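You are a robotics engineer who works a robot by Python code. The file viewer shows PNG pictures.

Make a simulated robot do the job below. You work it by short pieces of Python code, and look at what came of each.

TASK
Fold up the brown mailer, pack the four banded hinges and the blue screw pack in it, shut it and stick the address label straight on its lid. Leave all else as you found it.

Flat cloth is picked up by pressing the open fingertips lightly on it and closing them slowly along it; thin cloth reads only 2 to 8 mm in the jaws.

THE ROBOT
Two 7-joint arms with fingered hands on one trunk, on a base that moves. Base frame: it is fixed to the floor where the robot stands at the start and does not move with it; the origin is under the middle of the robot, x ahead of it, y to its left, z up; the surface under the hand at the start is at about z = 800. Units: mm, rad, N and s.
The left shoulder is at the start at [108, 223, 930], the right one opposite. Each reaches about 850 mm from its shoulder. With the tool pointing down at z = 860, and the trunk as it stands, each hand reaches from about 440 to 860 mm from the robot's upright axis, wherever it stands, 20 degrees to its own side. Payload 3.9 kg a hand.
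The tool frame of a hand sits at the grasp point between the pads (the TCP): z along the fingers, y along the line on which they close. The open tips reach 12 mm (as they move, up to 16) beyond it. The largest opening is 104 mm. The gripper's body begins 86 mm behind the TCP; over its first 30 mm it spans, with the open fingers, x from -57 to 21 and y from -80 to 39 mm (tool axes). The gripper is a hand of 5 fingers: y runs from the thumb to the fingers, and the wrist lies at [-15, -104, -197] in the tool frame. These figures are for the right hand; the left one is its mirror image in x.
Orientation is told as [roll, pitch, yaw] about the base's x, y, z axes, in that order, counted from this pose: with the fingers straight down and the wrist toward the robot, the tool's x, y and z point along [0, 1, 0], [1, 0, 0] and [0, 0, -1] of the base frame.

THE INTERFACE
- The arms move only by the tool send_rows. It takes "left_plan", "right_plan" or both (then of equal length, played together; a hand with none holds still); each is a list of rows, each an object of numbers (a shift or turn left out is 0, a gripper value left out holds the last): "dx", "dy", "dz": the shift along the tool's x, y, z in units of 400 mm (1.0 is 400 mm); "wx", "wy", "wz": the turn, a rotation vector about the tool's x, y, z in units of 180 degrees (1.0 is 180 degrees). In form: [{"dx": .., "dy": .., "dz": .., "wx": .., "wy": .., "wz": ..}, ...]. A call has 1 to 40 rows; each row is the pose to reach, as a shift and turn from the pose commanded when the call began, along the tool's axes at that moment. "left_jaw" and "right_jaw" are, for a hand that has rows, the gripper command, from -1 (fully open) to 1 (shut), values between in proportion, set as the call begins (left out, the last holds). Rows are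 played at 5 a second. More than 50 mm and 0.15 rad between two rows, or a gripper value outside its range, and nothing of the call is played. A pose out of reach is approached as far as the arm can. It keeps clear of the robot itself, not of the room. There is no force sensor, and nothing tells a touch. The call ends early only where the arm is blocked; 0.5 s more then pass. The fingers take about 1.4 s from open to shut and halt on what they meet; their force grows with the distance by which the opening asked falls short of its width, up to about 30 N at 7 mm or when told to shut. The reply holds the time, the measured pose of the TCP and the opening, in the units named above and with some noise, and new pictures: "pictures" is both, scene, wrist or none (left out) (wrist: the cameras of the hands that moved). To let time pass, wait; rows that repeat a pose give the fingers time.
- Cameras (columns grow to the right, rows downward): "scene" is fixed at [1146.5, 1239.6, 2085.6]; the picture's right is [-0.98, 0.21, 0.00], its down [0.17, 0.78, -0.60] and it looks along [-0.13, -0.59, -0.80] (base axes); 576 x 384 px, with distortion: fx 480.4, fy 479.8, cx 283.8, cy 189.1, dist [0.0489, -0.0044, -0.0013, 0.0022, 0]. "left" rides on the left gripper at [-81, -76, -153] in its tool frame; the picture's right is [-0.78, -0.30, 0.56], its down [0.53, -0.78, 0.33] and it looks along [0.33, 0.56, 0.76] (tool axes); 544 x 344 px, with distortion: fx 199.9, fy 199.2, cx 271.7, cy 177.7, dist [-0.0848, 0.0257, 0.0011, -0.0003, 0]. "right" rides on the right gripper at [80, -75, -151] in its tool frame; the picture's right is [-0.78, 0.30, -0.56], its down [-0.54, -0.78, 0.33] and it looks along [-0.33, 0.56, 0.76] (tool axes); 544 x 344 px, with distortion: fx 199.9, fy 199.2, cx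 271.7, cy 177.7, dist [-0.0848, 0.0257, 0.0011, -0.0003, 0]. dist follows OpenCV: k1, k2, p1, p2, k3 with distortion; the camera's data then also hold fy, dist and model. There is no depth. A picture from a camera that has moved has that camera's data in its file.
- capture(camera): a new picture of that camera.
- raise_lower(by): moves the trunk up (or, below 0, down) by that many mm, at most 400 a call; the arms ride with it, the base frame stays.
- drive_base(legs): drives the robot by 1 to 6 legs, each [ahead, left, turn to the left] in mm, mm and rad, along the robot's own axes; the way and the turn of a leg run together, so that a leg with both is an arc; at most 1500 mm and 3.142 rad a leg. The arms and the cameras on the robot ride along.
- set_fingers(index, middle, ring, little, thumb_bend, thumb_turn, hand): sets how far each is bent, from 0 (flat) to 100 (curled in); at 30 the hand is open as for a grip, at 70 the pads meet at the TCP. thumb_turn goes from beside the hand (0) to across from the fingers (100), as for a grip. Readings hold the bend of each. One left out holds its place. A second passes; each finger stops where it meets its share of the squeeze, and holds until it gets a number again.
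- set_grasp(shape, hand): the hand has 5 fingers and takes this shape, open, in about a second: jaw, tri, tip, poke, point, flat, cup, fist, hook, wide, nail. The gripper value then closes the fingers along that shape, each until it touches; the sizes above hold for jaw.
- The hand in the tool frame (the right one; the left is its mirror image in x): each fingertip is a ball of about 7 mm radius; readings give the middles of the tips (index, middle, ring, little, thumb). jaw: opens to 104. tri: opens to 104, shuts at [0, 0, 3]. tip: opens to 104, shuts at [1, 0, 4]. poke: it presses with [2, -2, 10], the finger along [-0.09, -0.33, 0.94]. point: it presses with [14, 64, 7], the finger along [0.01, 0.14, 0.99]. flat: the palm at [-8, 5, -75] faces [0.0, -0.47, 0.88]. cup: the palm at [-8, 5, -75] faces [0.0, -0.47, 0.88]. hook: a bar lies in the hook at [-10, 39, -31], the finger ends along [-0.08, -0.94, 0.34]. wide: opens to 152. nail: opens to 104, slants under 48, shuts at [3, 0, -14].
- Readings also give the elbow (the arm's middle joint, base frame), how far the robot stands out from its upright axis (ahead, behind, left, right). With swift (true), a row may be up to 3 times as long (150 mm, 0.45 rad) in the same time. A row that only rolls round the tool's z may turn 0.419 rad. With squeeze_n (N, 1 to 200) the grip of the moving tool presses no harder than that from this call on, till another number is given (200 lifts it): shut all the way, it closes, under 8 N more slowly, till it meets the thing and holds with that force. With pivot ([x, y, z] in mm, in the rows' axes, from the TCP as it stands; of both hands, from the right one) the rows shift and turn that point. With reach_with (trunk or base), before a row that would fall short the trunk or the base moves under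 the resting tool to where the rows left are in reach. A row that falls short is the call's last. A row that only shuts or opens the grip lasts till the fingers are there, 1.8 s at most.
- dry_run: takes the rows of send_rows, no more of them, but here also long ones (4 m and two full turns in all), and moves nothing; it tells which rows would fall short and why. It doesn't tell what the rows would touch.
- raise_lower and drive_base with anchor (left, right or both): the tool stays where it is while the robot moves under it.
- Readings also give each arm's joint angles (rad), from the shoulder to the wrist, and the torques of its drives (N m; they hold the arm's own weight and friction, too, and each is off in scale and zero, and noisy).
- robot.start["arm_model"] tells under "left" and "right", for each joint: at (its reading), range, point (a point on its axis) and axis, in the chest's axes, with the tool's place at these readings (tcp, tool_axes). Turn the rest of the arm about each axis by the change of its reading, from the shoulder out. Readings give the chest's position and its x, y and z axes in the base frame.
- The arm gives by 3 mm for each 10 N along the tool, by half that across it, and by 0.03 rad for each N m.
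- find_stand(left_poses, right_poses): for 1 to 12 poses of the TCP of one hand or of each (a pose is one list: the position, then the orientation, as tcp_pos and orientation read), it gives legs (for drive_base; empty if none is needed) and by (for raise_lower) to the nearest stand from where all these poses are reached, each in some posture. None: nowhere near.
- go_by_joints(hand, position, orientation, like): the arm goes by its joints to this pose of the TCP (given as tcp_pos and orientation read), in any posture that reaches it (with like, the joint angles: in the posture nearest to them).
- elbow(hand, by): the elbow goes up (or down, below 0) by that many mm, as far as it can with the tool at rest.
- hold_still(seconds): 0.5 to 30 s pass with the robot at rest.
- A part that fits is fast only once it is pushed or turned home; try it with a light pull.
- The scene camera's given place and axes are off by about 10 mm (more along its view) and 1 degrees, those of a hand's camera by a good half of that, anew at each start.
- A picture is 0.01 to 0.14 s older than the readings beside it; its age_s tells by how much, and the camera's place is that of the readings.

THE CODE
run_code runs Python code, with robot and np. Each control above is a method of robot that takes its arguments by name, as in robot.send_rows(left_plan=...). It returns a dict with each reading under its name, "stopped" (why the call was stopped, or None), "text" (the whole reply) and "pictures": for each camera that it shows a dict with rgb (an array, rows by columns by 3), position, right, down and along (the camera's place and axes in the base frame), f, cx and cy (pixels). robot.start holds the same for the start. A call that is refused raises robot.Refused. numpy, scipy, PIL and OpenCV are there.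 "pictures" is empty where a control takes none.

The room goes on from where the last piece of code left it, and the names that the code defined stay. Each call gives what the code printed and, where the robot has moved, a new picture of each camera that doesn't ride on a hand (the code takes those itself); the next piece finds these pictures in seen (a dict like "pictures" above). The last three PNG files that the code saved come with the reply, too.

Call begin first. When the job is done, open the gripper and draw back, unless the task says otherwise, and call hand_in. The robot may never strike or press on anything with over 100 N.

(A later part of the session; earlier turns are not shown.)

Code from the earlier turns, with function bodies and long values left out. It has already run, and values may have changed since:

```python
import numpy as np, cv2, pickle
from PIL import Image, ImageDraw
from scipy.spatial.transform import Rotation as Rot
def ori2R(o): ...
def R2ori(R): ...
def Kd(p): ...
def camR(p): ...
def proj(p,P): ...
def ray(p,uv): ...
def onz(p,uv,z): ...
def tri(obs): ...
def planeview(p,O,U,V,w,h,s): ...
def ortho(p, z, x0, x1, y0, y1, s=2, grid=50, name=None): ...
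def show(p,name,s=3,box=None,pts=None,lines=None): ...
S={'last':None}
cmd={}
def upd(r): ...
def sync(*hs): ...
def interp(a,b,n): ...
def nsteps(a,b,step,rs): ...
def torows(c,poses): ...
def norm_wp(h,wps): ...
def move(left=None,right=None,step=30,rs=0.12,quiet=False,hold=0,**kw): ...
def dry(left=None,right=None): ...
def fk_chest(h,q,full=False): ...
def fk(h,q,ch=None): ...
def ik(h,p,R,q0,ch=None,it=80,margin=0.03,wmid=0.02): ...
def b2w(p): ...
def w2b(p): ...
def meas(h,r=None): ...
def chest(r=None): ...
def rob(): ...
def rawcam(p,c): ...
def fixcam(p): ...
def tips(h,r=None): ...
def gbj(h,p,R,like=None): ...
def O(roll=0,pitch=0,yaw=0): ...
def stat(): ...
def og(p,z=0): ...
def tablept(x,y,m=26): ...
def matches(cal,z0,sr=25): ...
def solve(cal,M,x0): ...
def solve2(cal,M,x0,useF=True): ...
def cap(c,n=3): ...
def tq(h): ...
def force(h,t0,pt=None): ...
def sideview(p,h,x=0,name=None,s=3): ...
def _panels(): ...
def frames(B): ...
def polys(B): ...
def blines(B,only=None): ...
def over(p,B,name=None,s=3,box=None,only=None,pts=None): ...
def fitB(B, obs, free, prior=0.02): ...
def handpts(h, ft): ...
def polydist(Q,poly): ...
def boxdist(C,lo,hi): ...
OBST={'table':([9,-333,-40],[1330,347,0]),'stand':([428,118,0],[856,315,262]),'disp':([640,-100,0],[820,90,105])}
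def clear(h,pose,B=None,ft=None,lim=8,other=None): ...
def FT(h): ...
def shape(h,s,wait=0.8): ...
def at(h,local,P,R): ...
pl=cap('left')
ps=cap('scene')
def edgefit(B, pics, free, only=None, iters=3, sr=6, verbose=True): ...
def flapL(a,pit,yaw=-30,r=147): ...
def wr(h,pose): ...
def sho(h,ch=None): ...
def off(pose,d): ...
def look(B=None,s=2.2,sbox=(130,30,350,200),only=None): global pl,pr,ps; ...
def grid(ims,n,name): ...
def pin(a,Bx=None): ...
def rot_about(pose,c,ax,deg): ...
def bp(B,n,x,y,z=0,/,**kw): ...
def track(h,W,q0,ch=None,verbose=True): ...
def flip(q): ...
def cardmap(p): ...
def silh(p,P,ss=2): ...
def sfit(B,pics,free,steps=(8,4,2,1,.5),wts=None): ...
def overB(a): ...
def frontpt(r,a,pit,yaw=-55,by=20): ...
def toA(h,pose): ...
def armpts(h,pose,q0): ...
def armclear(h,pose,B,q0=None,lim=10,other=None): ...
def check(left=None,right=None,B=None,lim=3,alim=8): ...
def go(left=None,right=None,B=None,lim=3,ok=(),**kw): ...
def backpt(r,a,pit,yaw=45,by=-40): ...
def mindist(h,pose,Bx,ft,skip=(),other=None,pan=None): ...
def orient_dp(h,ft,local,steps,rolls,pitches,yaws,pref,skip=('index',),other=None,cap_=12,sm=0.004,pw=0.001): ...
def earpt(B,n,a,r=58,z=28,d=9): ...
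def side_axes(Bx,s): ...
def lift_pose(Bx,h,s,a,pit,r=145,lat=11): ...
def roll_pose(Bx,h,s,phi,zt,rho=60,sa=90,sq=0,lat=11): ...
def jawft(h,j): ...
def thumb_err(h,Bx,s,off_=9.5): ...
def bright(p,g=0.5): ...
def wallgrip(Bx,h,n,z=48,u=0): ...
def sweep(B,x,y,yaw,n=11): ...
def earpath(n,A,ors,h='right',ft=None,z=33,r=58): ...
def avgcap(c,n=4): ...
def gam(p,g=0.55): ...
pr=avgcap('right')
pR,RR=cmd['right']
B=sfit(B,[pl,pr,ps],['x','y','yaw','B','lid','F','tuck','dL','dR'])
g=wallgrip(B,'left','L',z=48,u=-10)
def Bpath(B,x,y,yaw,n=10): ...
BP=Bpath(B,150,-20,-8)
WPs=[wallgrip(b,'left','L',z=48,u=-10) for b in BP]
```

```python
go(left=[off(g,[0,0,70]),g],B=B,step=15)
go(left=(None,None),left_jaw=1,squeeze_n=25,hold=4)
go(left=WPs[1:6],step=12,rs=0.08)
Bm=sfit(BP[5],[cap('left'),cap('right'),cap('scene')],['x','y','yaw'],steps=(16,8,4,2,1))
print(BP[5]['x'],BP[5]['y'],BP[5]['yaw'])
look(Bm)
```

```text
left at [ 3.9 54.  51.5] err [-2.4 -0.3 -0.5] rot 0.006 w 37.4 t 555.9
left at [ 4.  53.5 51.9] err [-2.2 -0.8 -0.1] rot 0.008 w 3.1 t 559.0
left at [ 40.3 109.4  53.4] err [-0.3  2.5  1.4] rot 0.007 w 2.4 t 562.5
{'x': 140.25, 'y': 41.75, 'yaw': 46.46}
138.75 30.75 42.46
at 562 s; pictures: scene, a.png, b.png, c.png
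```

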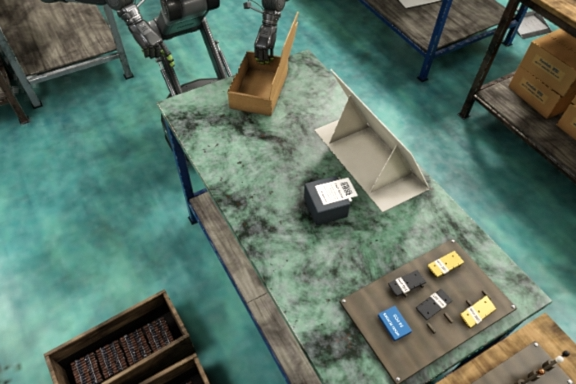

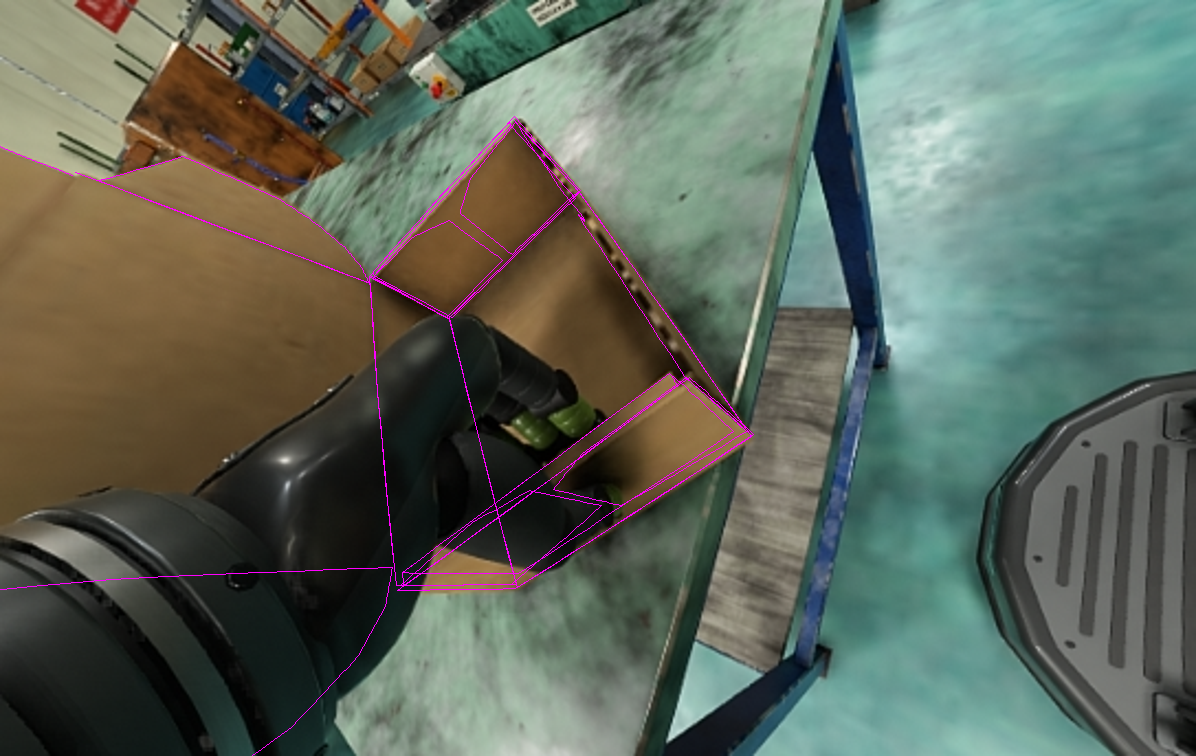

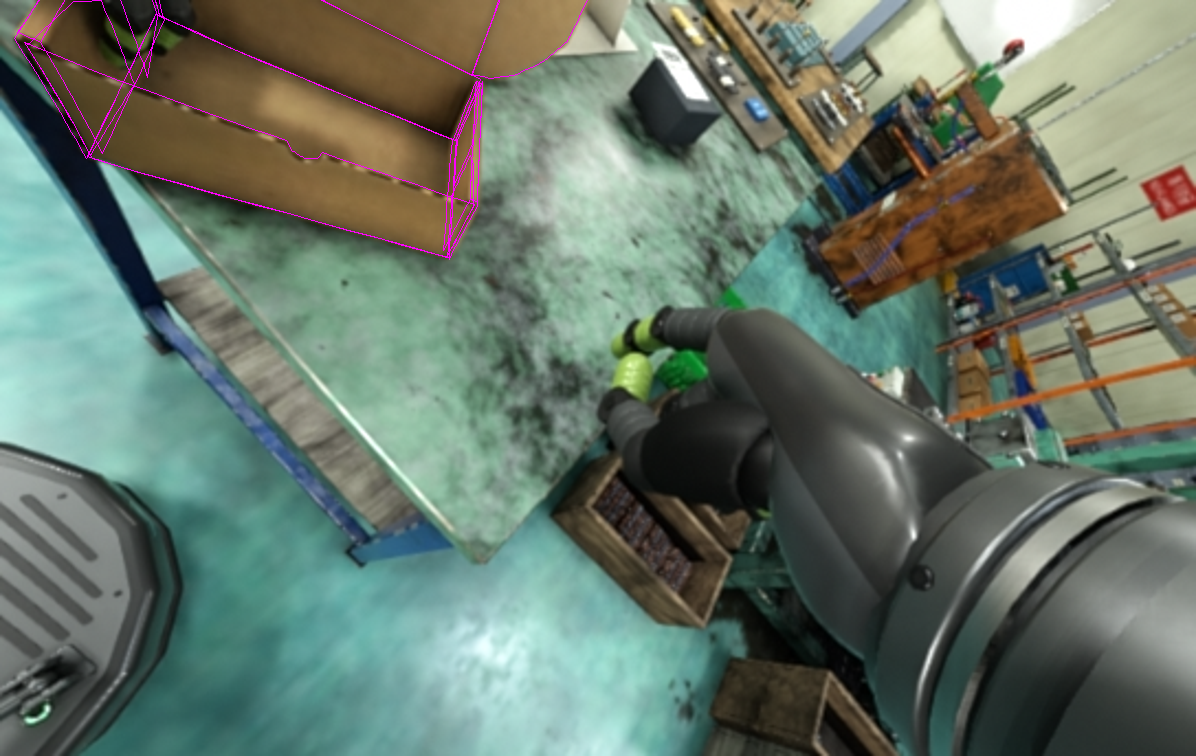

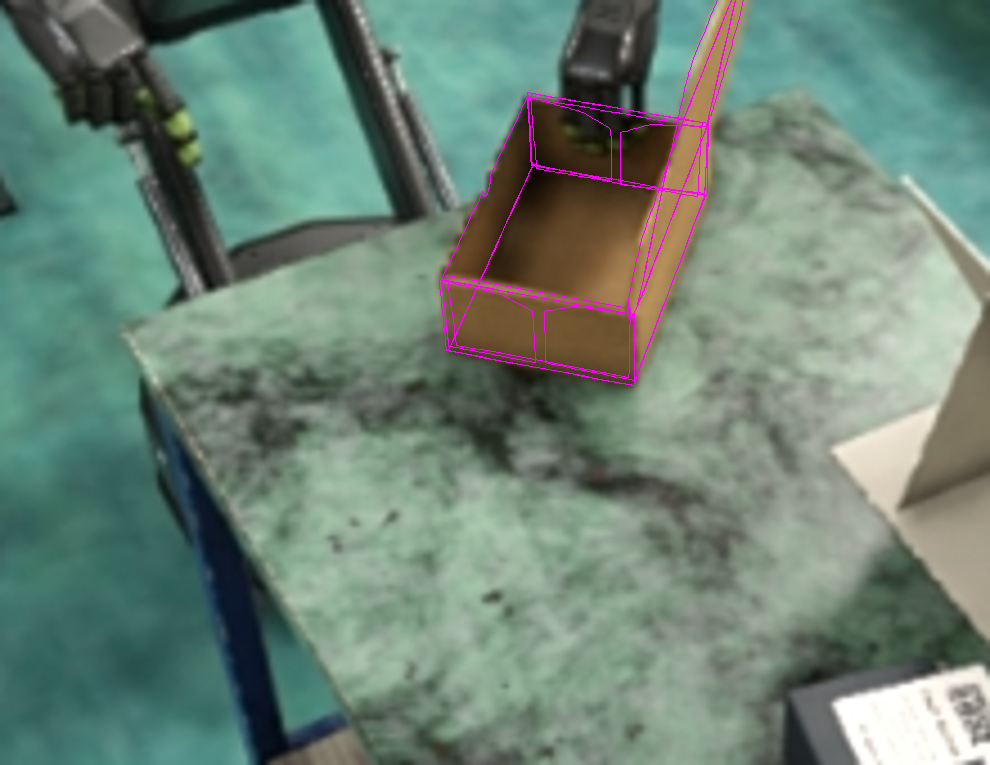

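```python
Bend={**B,'x':150,'y':-25,'yaw':-4}
go(left=WPs[6:10]+[wallgrip(Bend,'left','L',z=48,u=-10)],step=12,rs=0.08)
go(left=(None,None),left_jaw=0.3,hold=4)
go(left=[off(cmd['left'],[0,0,70]),off(cmd['left'],[-50,20,130])],step=20)
B=sfit({**Bend,'yaw':0},[cap('left'),cap('right'),cap('scene')],['x','y','yaw','B','lid','F'])
look(B)
```

```text
left at [137.1 100.2  53.1] err [-0.5  1.5  1.1] rot 0.004 w 2.5 t 565.6
left at [136.1  99.7  53. ] err [-1.5  1.   1. ] rot 0.006 w 37.3 t 567.8
left at [ 87.3 120.  183. ] err [-0.3  1.3  1. ] rot 0.006 w 37.3 t 570.1
{'x': 170.5, 'y': -16.75, 'yaw': 6.0, 'B': 89.0, 'lid': -10.5, 'F': 87.5}
at 570 s; pictures: scene, a.png, b.png, c.png
```

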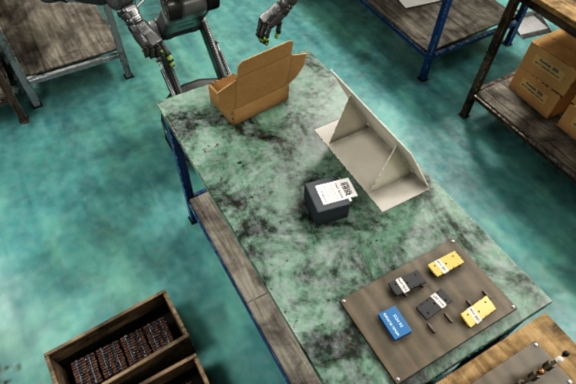

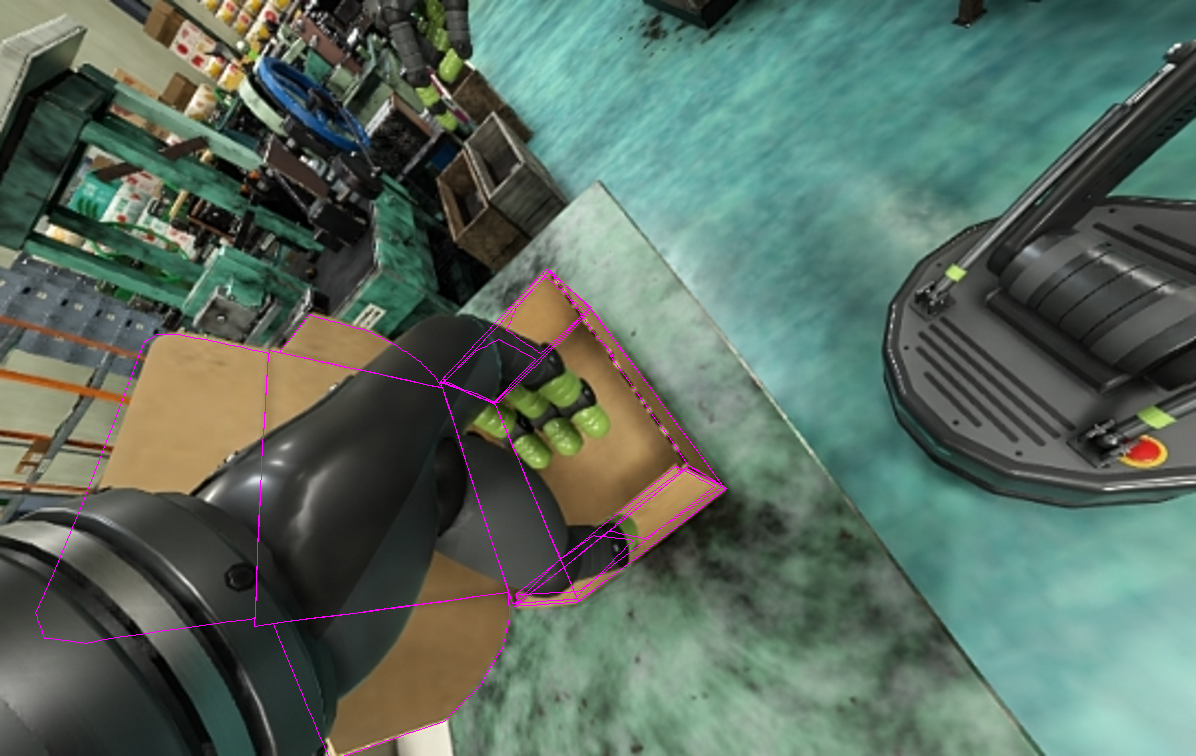

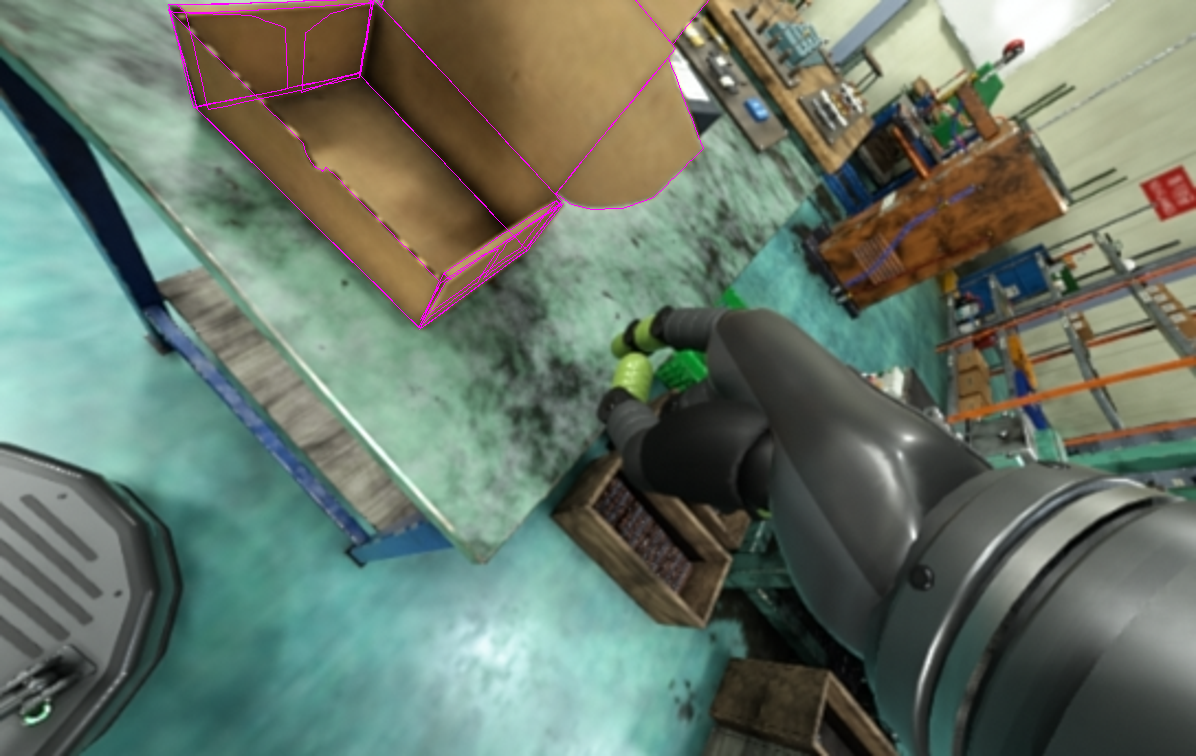

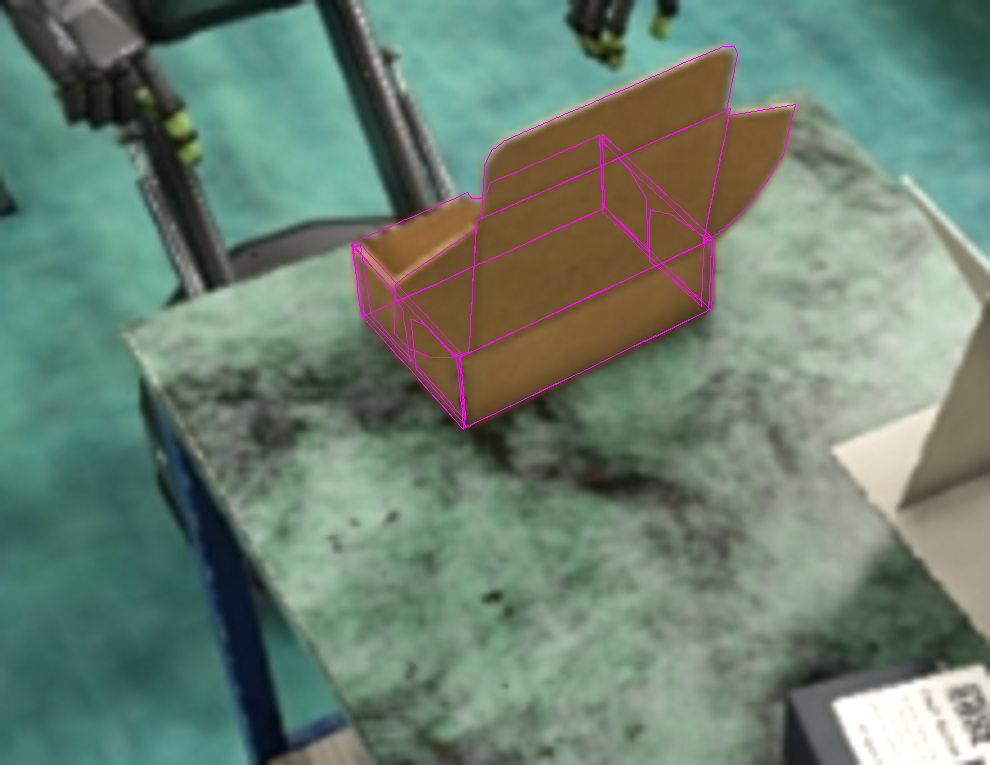

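```python
print({k:v for k,v in S['last'].items() if 'stands' in k or 'out' in k})
ps=cap('scene')
ortho(ps,-800,-900,1900,-1200,1600,s=0.4,grid=200,name='a.png')
ortho(ps,10,950,1400,-250,350,s=2,grid=50,name='b.png')
def home(z=270,fw=430,lat=230,yaw=15,pit=0):
    x,y,t=rob(); Rz=Rot.from_euler('z',t).as_matrix(); c=np.array([x,y,0])
    return {h:(c+Rz@np.array([fw,s*lat,z]),Rz@O(0,pit,-s*yaw)) for h,s in (('left',1),('right',-1))}
H=home()
go(left=H['left'],right=H['right'],B=B)
shape('right','jaw'); stat()
print({k:v for k,v in S['last'].items() if 'stands' in k or 'out' in k})
```

```text
{"left joints allow a turn about the tool's z of": [1.92, -3.84], 'stands out': [588.0, 385.0, 476.0, 606.0]}
left at [  0.7 238.  271.9] err [-2.8  0.   1.9] rot 0.006 w 37.3 t 573.6
right at [  -2.  -220.1  269.1] err [-2.8  1.9 -0.9] rot 0.007 w 0.0 t 573.6
left [  1.1 237.9 271.9] [ -0.1  -0.3 -15.4] jaw 37.3 [56.0, 56.0, 56.0, 56.0, 56.0, 100.0] q [1.71, 1.15, -1.25, 2.178, 1.374, -1.41, 0.777] elbow [-248.  524.  376.]
right [  -2.  -220.1  269.1] [-0.1 -0.4 14.8] jaw 98.4 [30.0, 30.0, 30.0, 34.0, 34.0, 97.0] q [1.874, 1.169, -1.443, 2.183, 1.4, -1.335, 0.792] elbow [-263. -507.  394.]
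robot [-427.901   10.454   -0.006] chest [-441.   13.  356.] tilt 0.055 [-267.0, 124.0] t 575.4
{'stands out': [505.0, 384.0, 585.0, 585.0]}
at 575 s; pictures: scene, a.png, b.png
```

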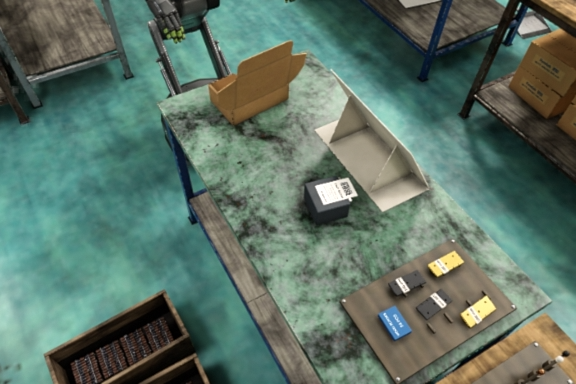

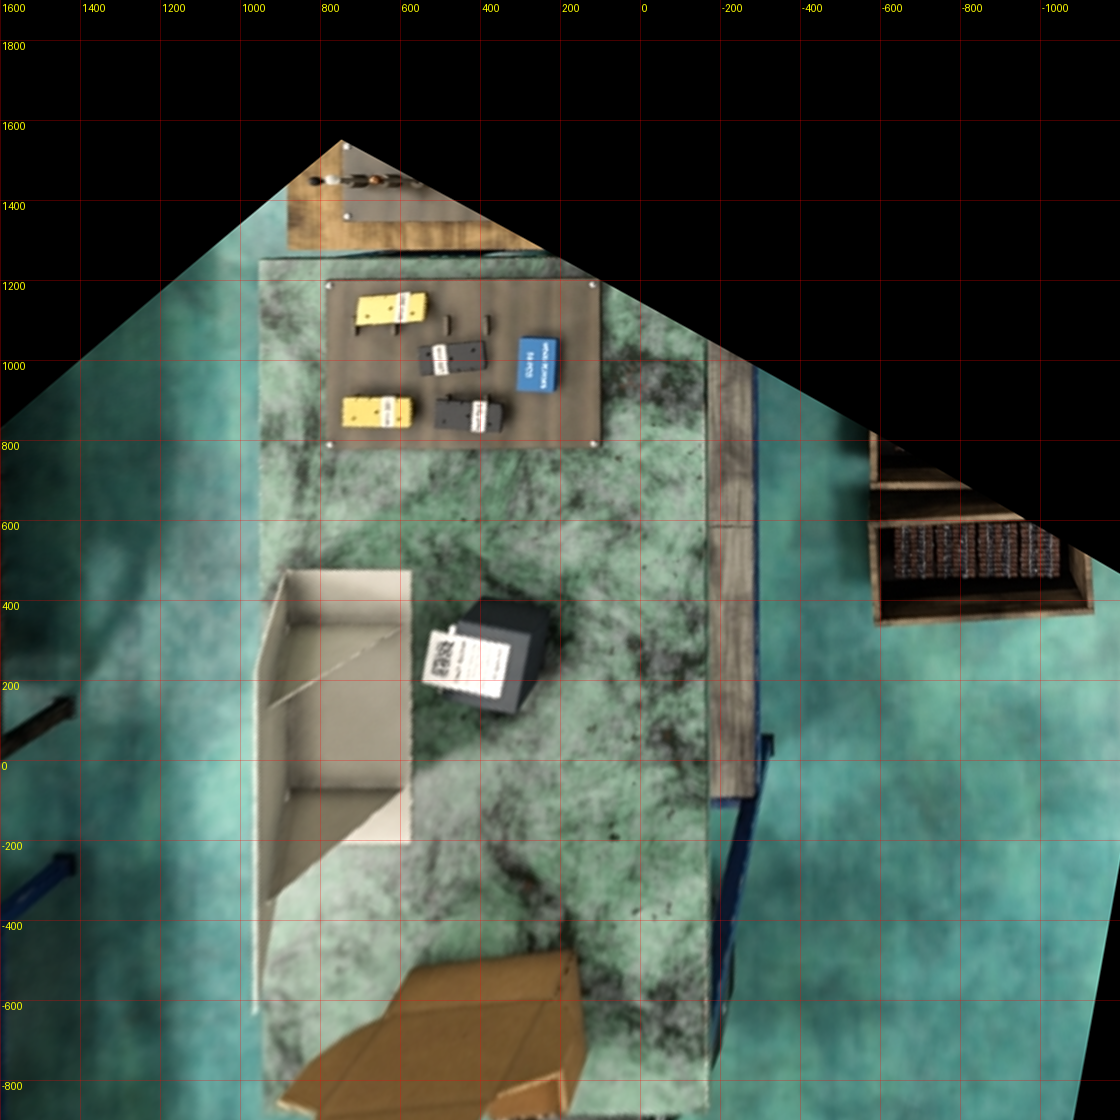

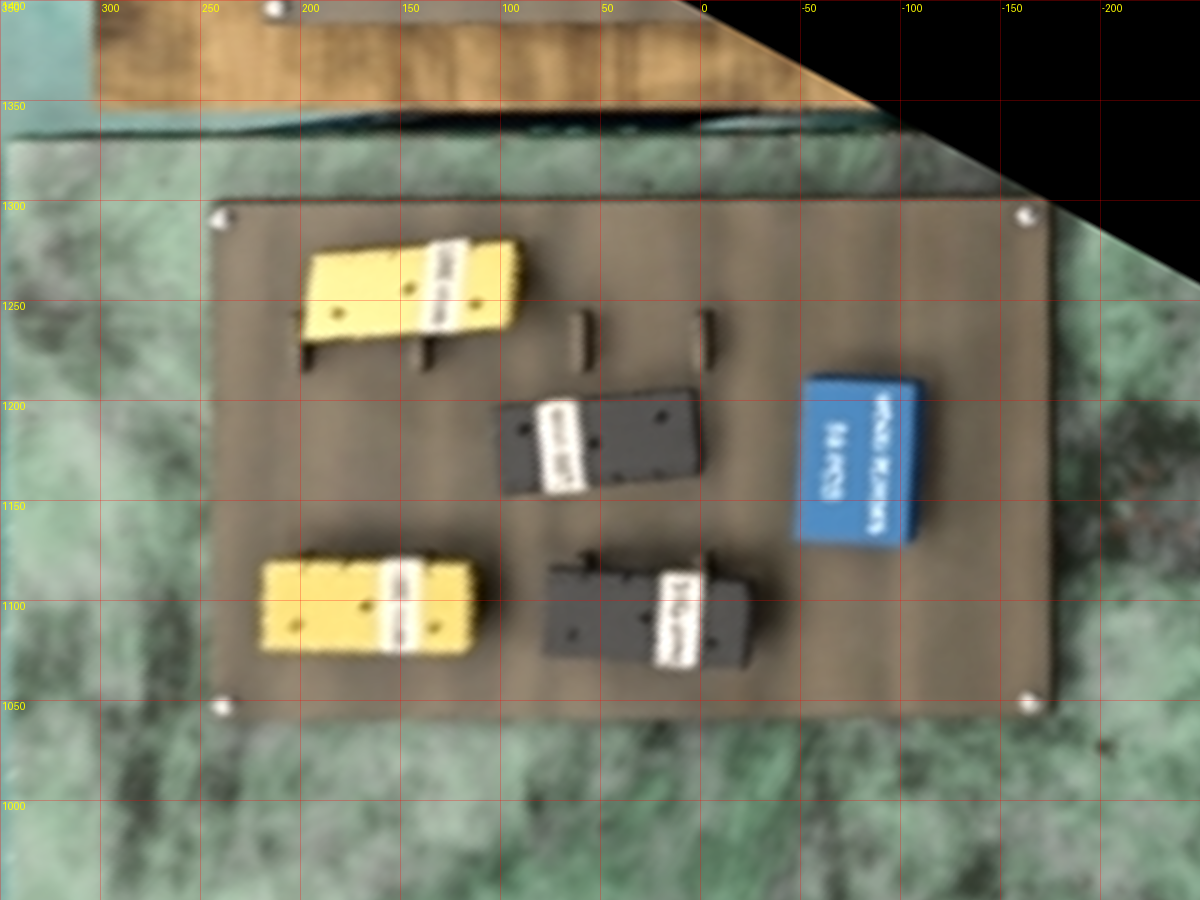

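```python
def legs_for(pts):
    x,y,t=rob(); L=[]
    for q in pts:
        if len(q)==1:
            dt=(np.radians(q[0])-t+np.pi)%(2*np.pi)-np.pi; L.append([0.,0.,float(dt)]); t+=dt
        else:
            d=np.array([q[0]-x,q[1]-y]); c,s=np.cos(t),np.sin(t); L.append([float(c*d[0]+s*d[1]),float(-s*d[0]+c*d[1]),0.]); x,y=q
    return L
def drive(*pts,**kw):
    r=upd(robot.drive_base(legs=legs_for(pts),**kw)); sync()
    print('drive',r['stopped'],rob().round(3),'t',r['time'],[ (k,r[k]) for k in r if k not in STD and 'joints allow' not in k]); return r
drive((-440,470),(-90,),(-440,810),(620,810))
look(None,sbox=None,s=2); show(ps,'c.png',2)
```

```text
drive None [610.478 812.096  -1.581] t 589.5 []
at 589 s; pictures: scene, a.png, b.png, c.png
```

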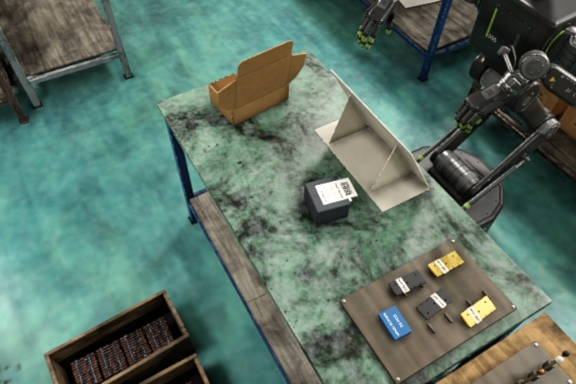

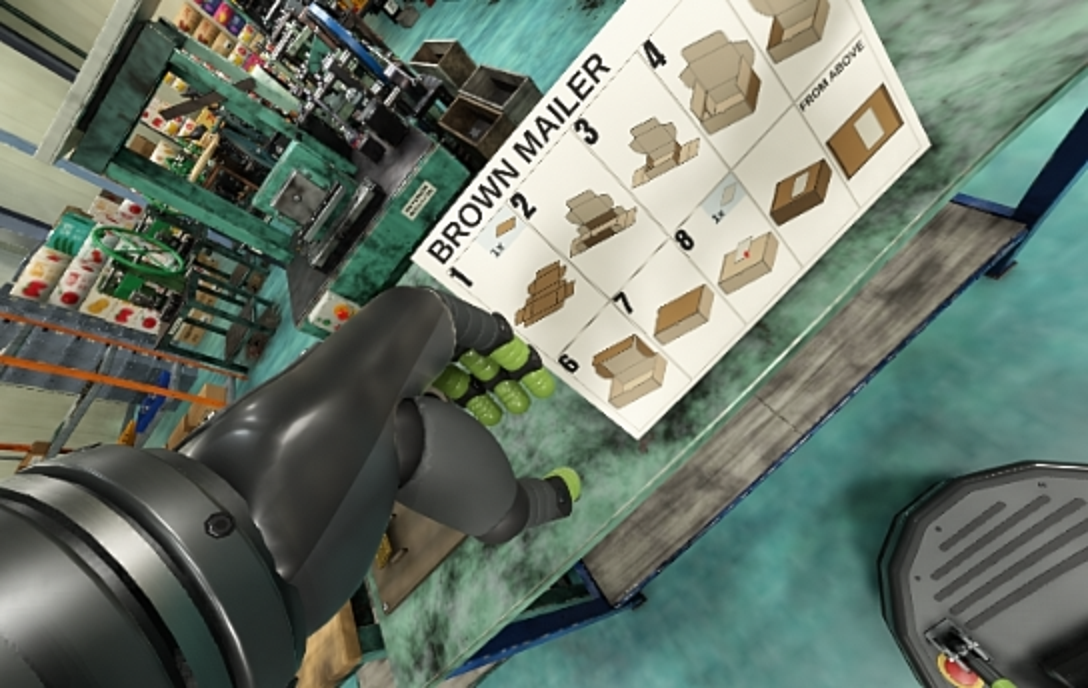

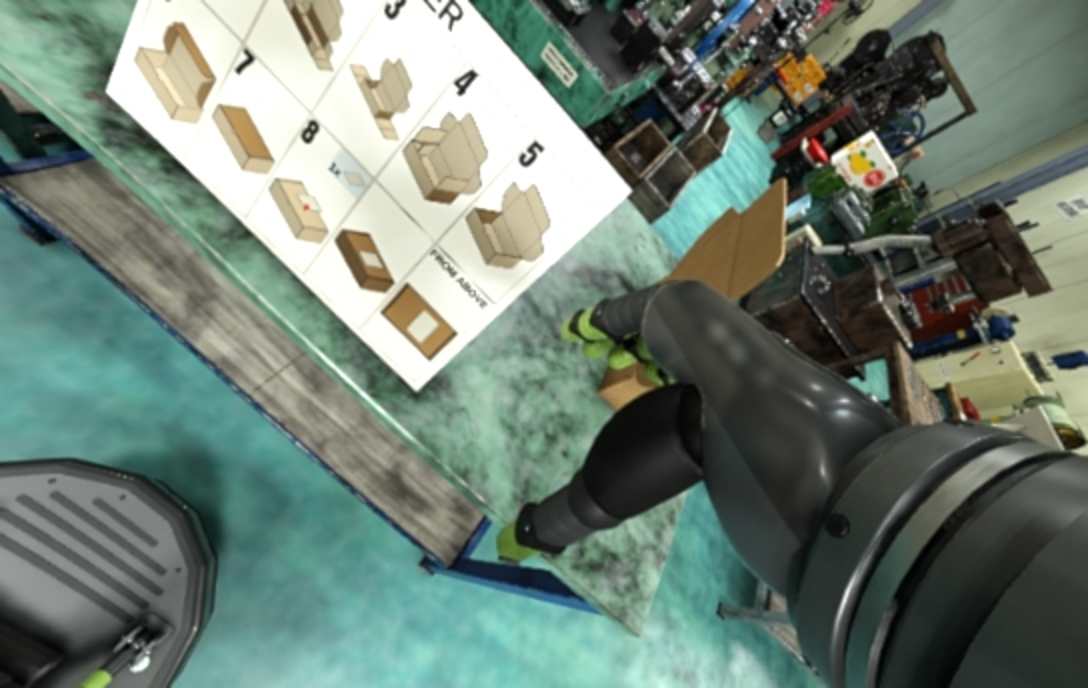

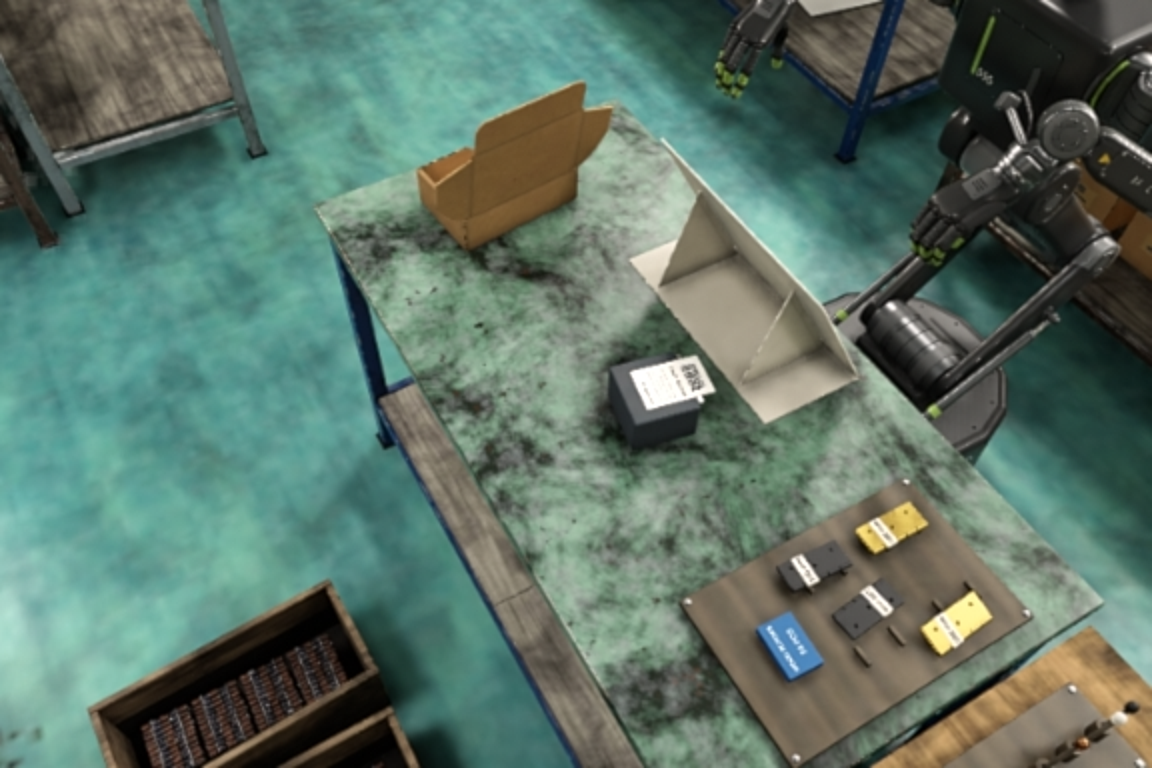

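```python
pL,RL=cmd['left']
Rl=O(0,-35,-30)
go(left=(pL+[80,-20,60],Rl))
pl=cap('left'); print(pl['along'])
show(pl,'a.png',2.2)
ortho(pl,-800,600,3000,-200,1800,s=0.4,grid=200,name='b.png')
```

```text
left at [916.7 363.6 331.4] err [-1.2  0.6 -1.3] rot 0.005 w 37.3 t 592.4
[ 0.93955781 -0.1610331  -0.30215802]
at 592 s; pictures: scene, a.png, b.png
```

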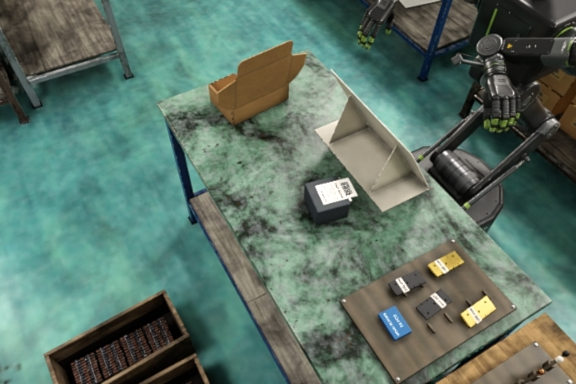

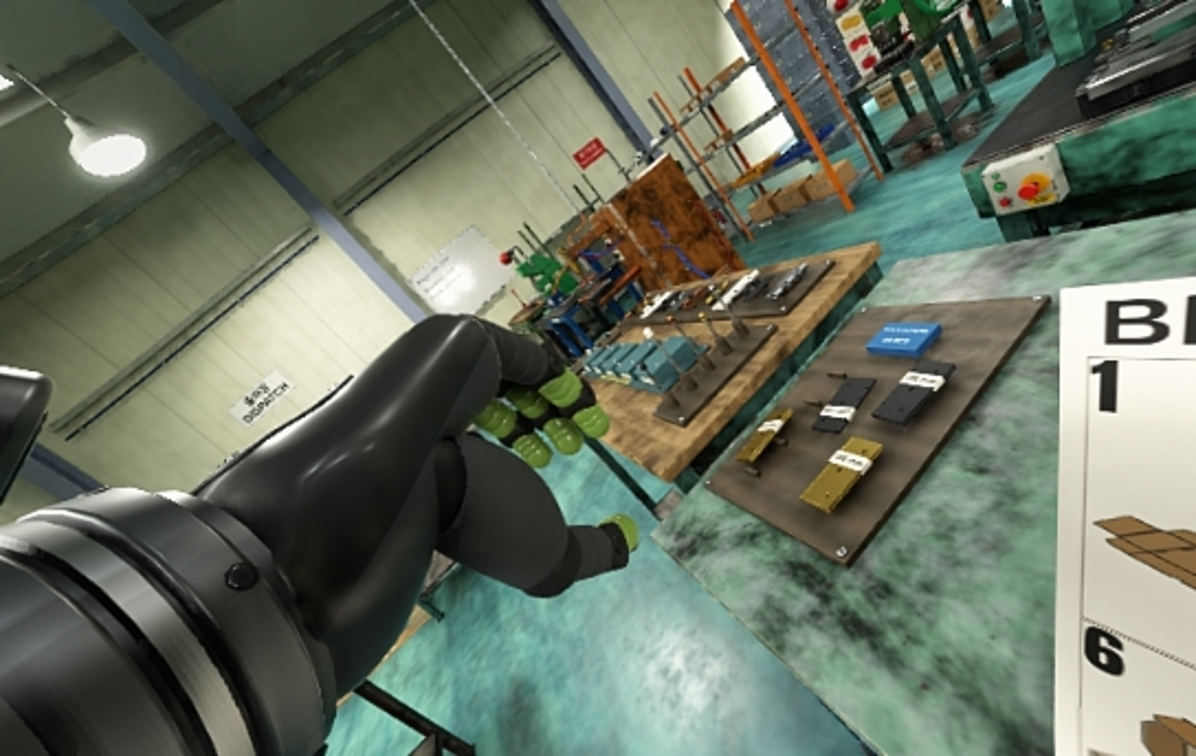

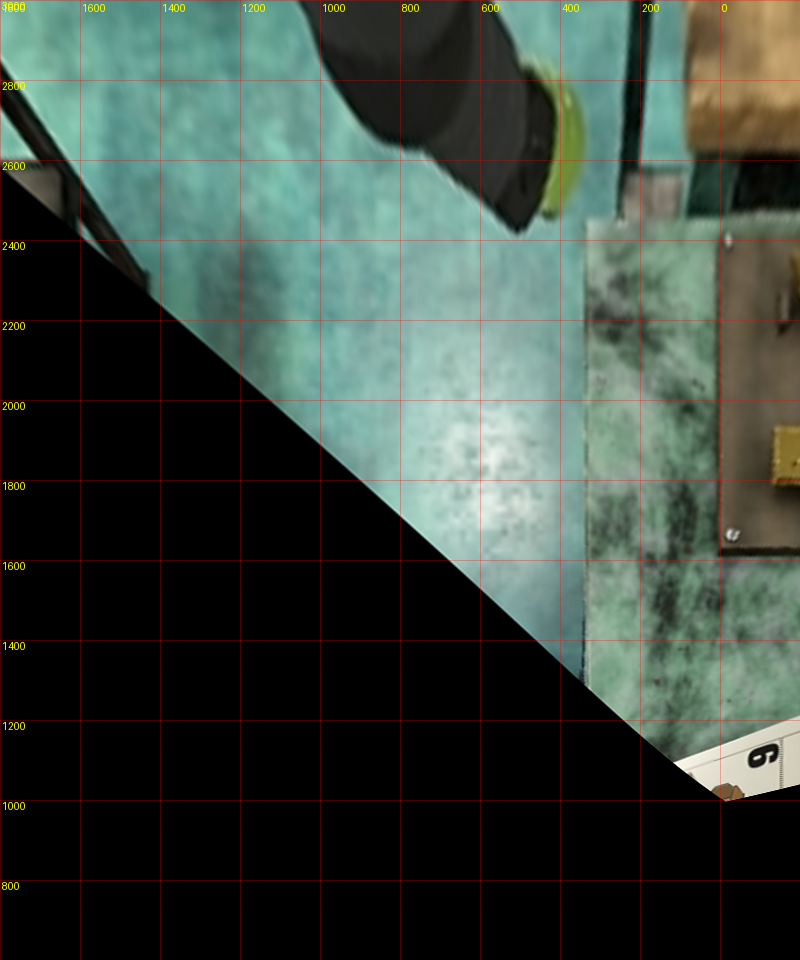

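```python
OBST['rack']=([1390,-330,0],[2200,260,170])
H=home(); go(left=H['left'],left_jaw=-1)
drive((1160,810),(1160,690))
RL=O(0,0,-150); RR=O(0,0,-30)
print(check(left=(np.array([1320,190,190.]),RL),right=(np.array([1030,190,190.]),RR),B=B))
print(dry(left=(np.array([1320,190,190.]),RL),right=(np.array([1030,190,190.]),RR)))
```

```text
left at [836.7 380.6 267.3] err [ 0.5  0.9 -2.7] rot 0.004 w 96.8 t 595.8
drive None [1163.76  691.19   -1.58] t 600.8 []
{}
every row is in reach
left fingertips at the last pose, as now bent (base frame): [[461.0, 842.0, 988.0], [472.0, 854.0, 987.0], [484.0, 865.0, 991.0], [493.0, 879.0, 1010.0], [378.0, 927.0, 990.0]]
right fingertips at the last pose, as now bent (base frame): [[515.0, 668.0, 986.0], [532.0, 665.0, 985.0], [548.0, 662.0, 989.0], [561.0, 653.0, 1006.0], [495.0, 552.0, 987.0]]
at 602 s; pictures: scene
```

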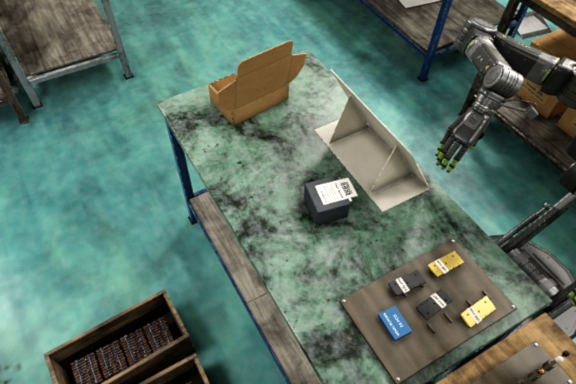

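```python
go(left=(np.array([1310,170,130.]),O(0,12,-140)),right=(np.array([1040,170,130.]),O(0,12,-40)),B=B)
pl=avgcap('left');pr=avgcap('right');ps=avgcap('scene')
show(pl,'a.png',2.2);show(pr,'b.png',2.2)
I=Image.new('RGB',(1350,900))
for i,p in enumerate((pl,pr)): I.paste(ortho(p,15,1020,1320,-190,260,s=1.5),(675*i,0))
I.paste(ortho(ps,15,1020,1320,-190,260,s=1.5),(0,450)); I.save('c.png')
print(pl['position'],pr['position'])
```

```text
left at [1310.1  168.4  129.9] err [ 0.1 -1.6 -0.1] rot 0.002 w 96.8 t 607.5
right at [1039.8  169.4  127.9] err [-0.2 -0.6 -2.1] rot 0.004 w 98.4 t 607.5
[1288.72811261  263.21783466  300.74830312] [1056.86900295  270.76079194  303.91799276]
at 612 s; pictures: scene, a.png, b.png, c.png
```

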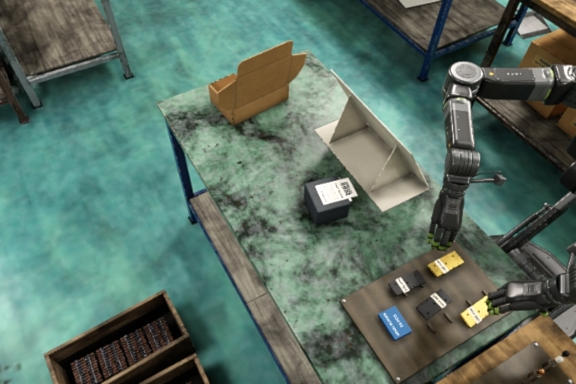

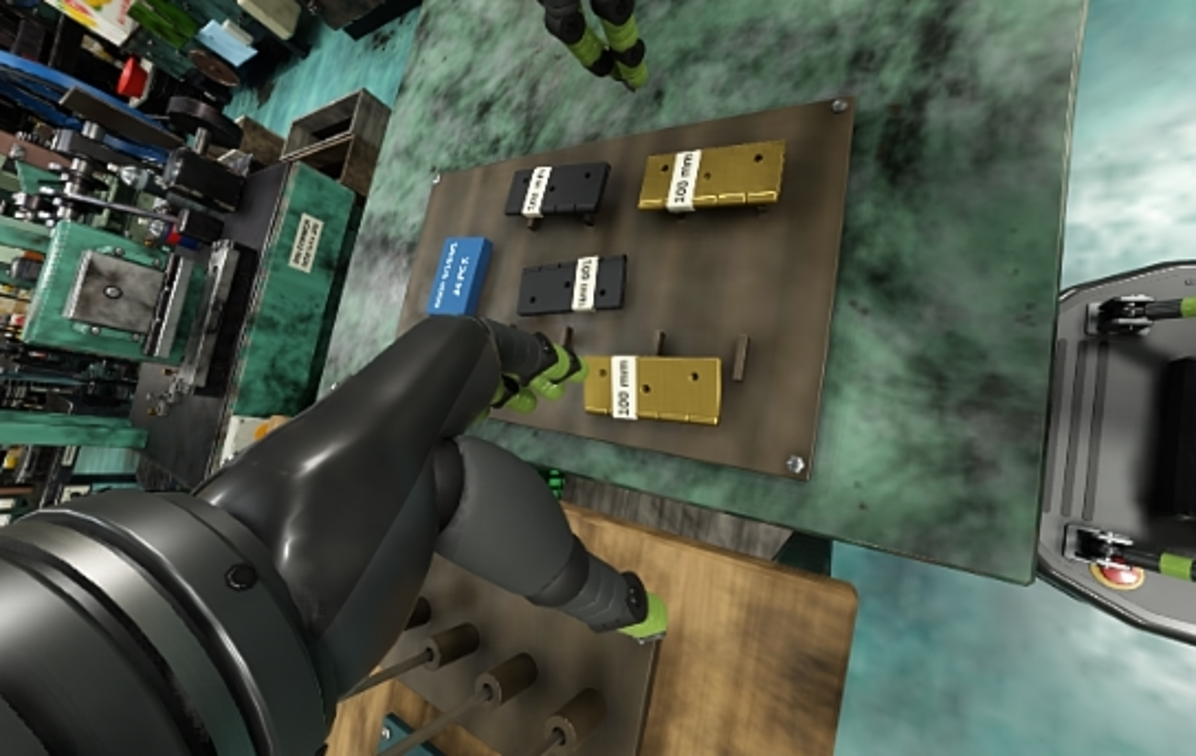

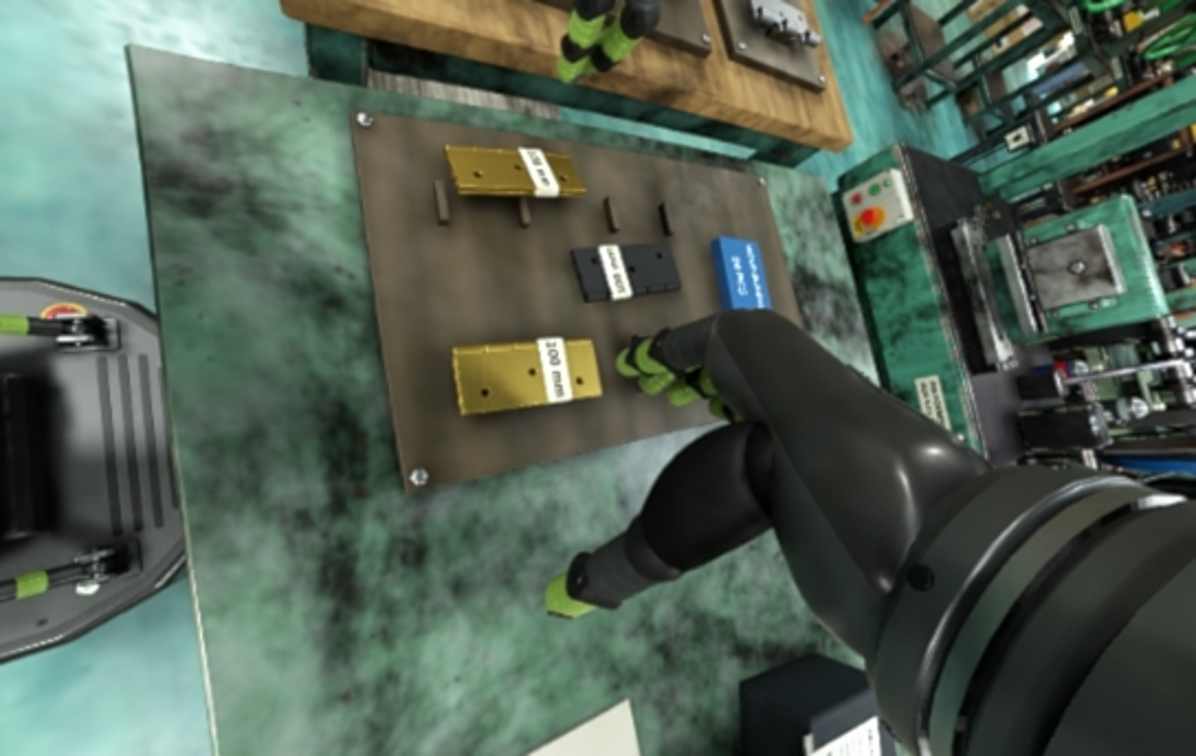

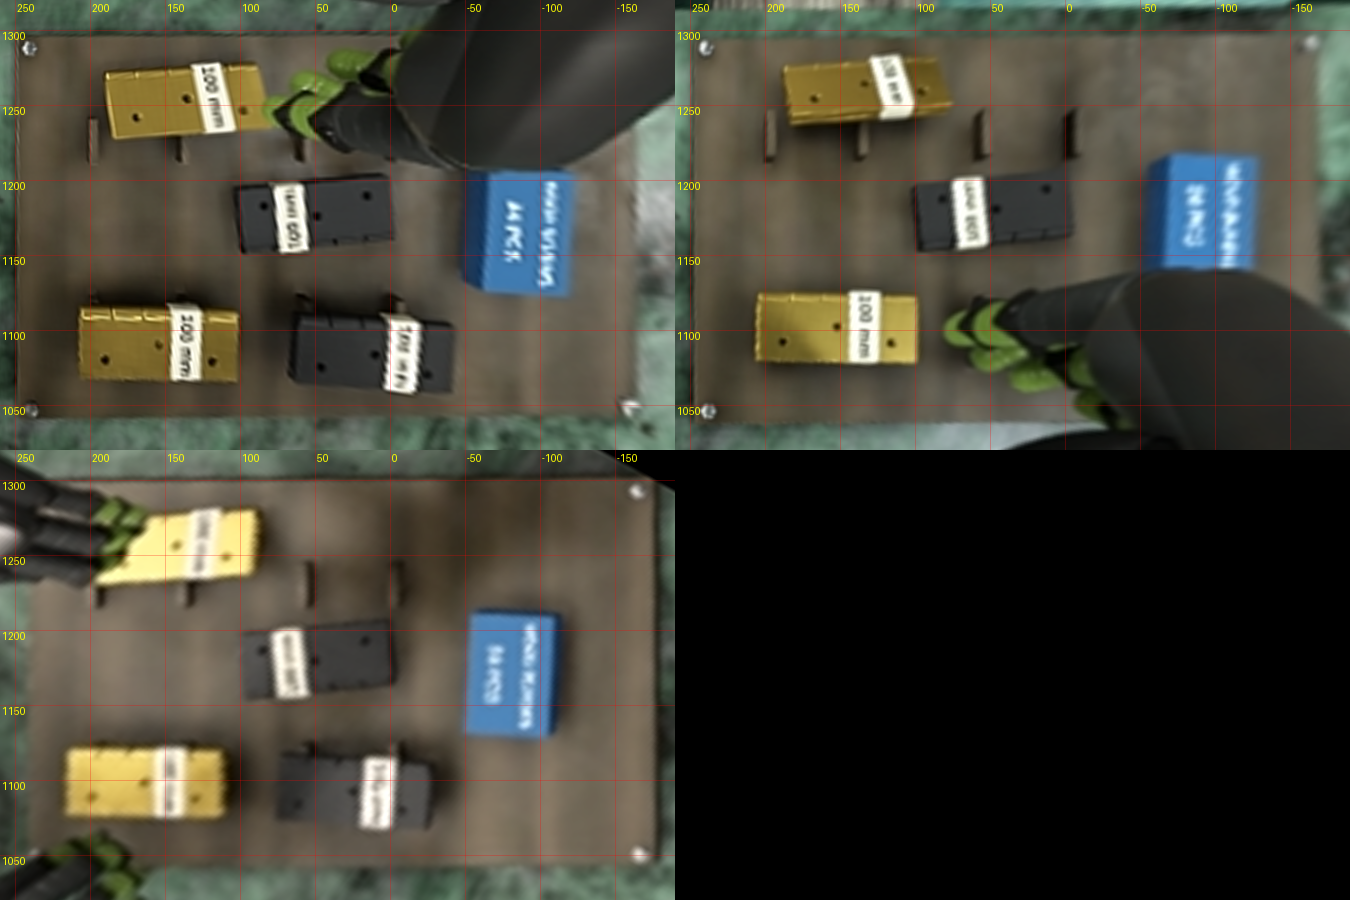

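```python
def crop(p,name,box,s=6,g=0.7,step=10):
    I=show(gam(p,g),None,s,box); D=ImageDraw.Draw(I,'RGBA')
    for u in range(-(-box[0]//step)*step,box[2],step):
        x=(u-box[0]+.5)*s-.5; D.line([(x,0),(x,8)],fill=(255,0,0,255)); D.text((x+1,8),str(u),fill=(255,255,0,255))
    for v in range(-(-box[1]//step)*step,box[3],step):
        y=(v-box[1]+.5)*s-.5; D.line([(0,y),(8,y)],fill=(255,0,0,255)); D.text((9,y-5),str(v),fill=(255,255,0,255))
    I.save(name); CR[name]=(box,s); return I
CR={}
def px(name,x,y):
    b,s=CR[name]; return ((x+.5)/s-.5+b[0],(y+.5)/s-.5+b[1])
crop(pl,'a.png',(180,35,400,225),5.5); crop(pr,'b.png',(150,45,370,230),5.5); crop(ps,'c.png',(335,235,525,384),6.5)
```

```text
at 612 s; pictures: a.png, b.png, c.png
```

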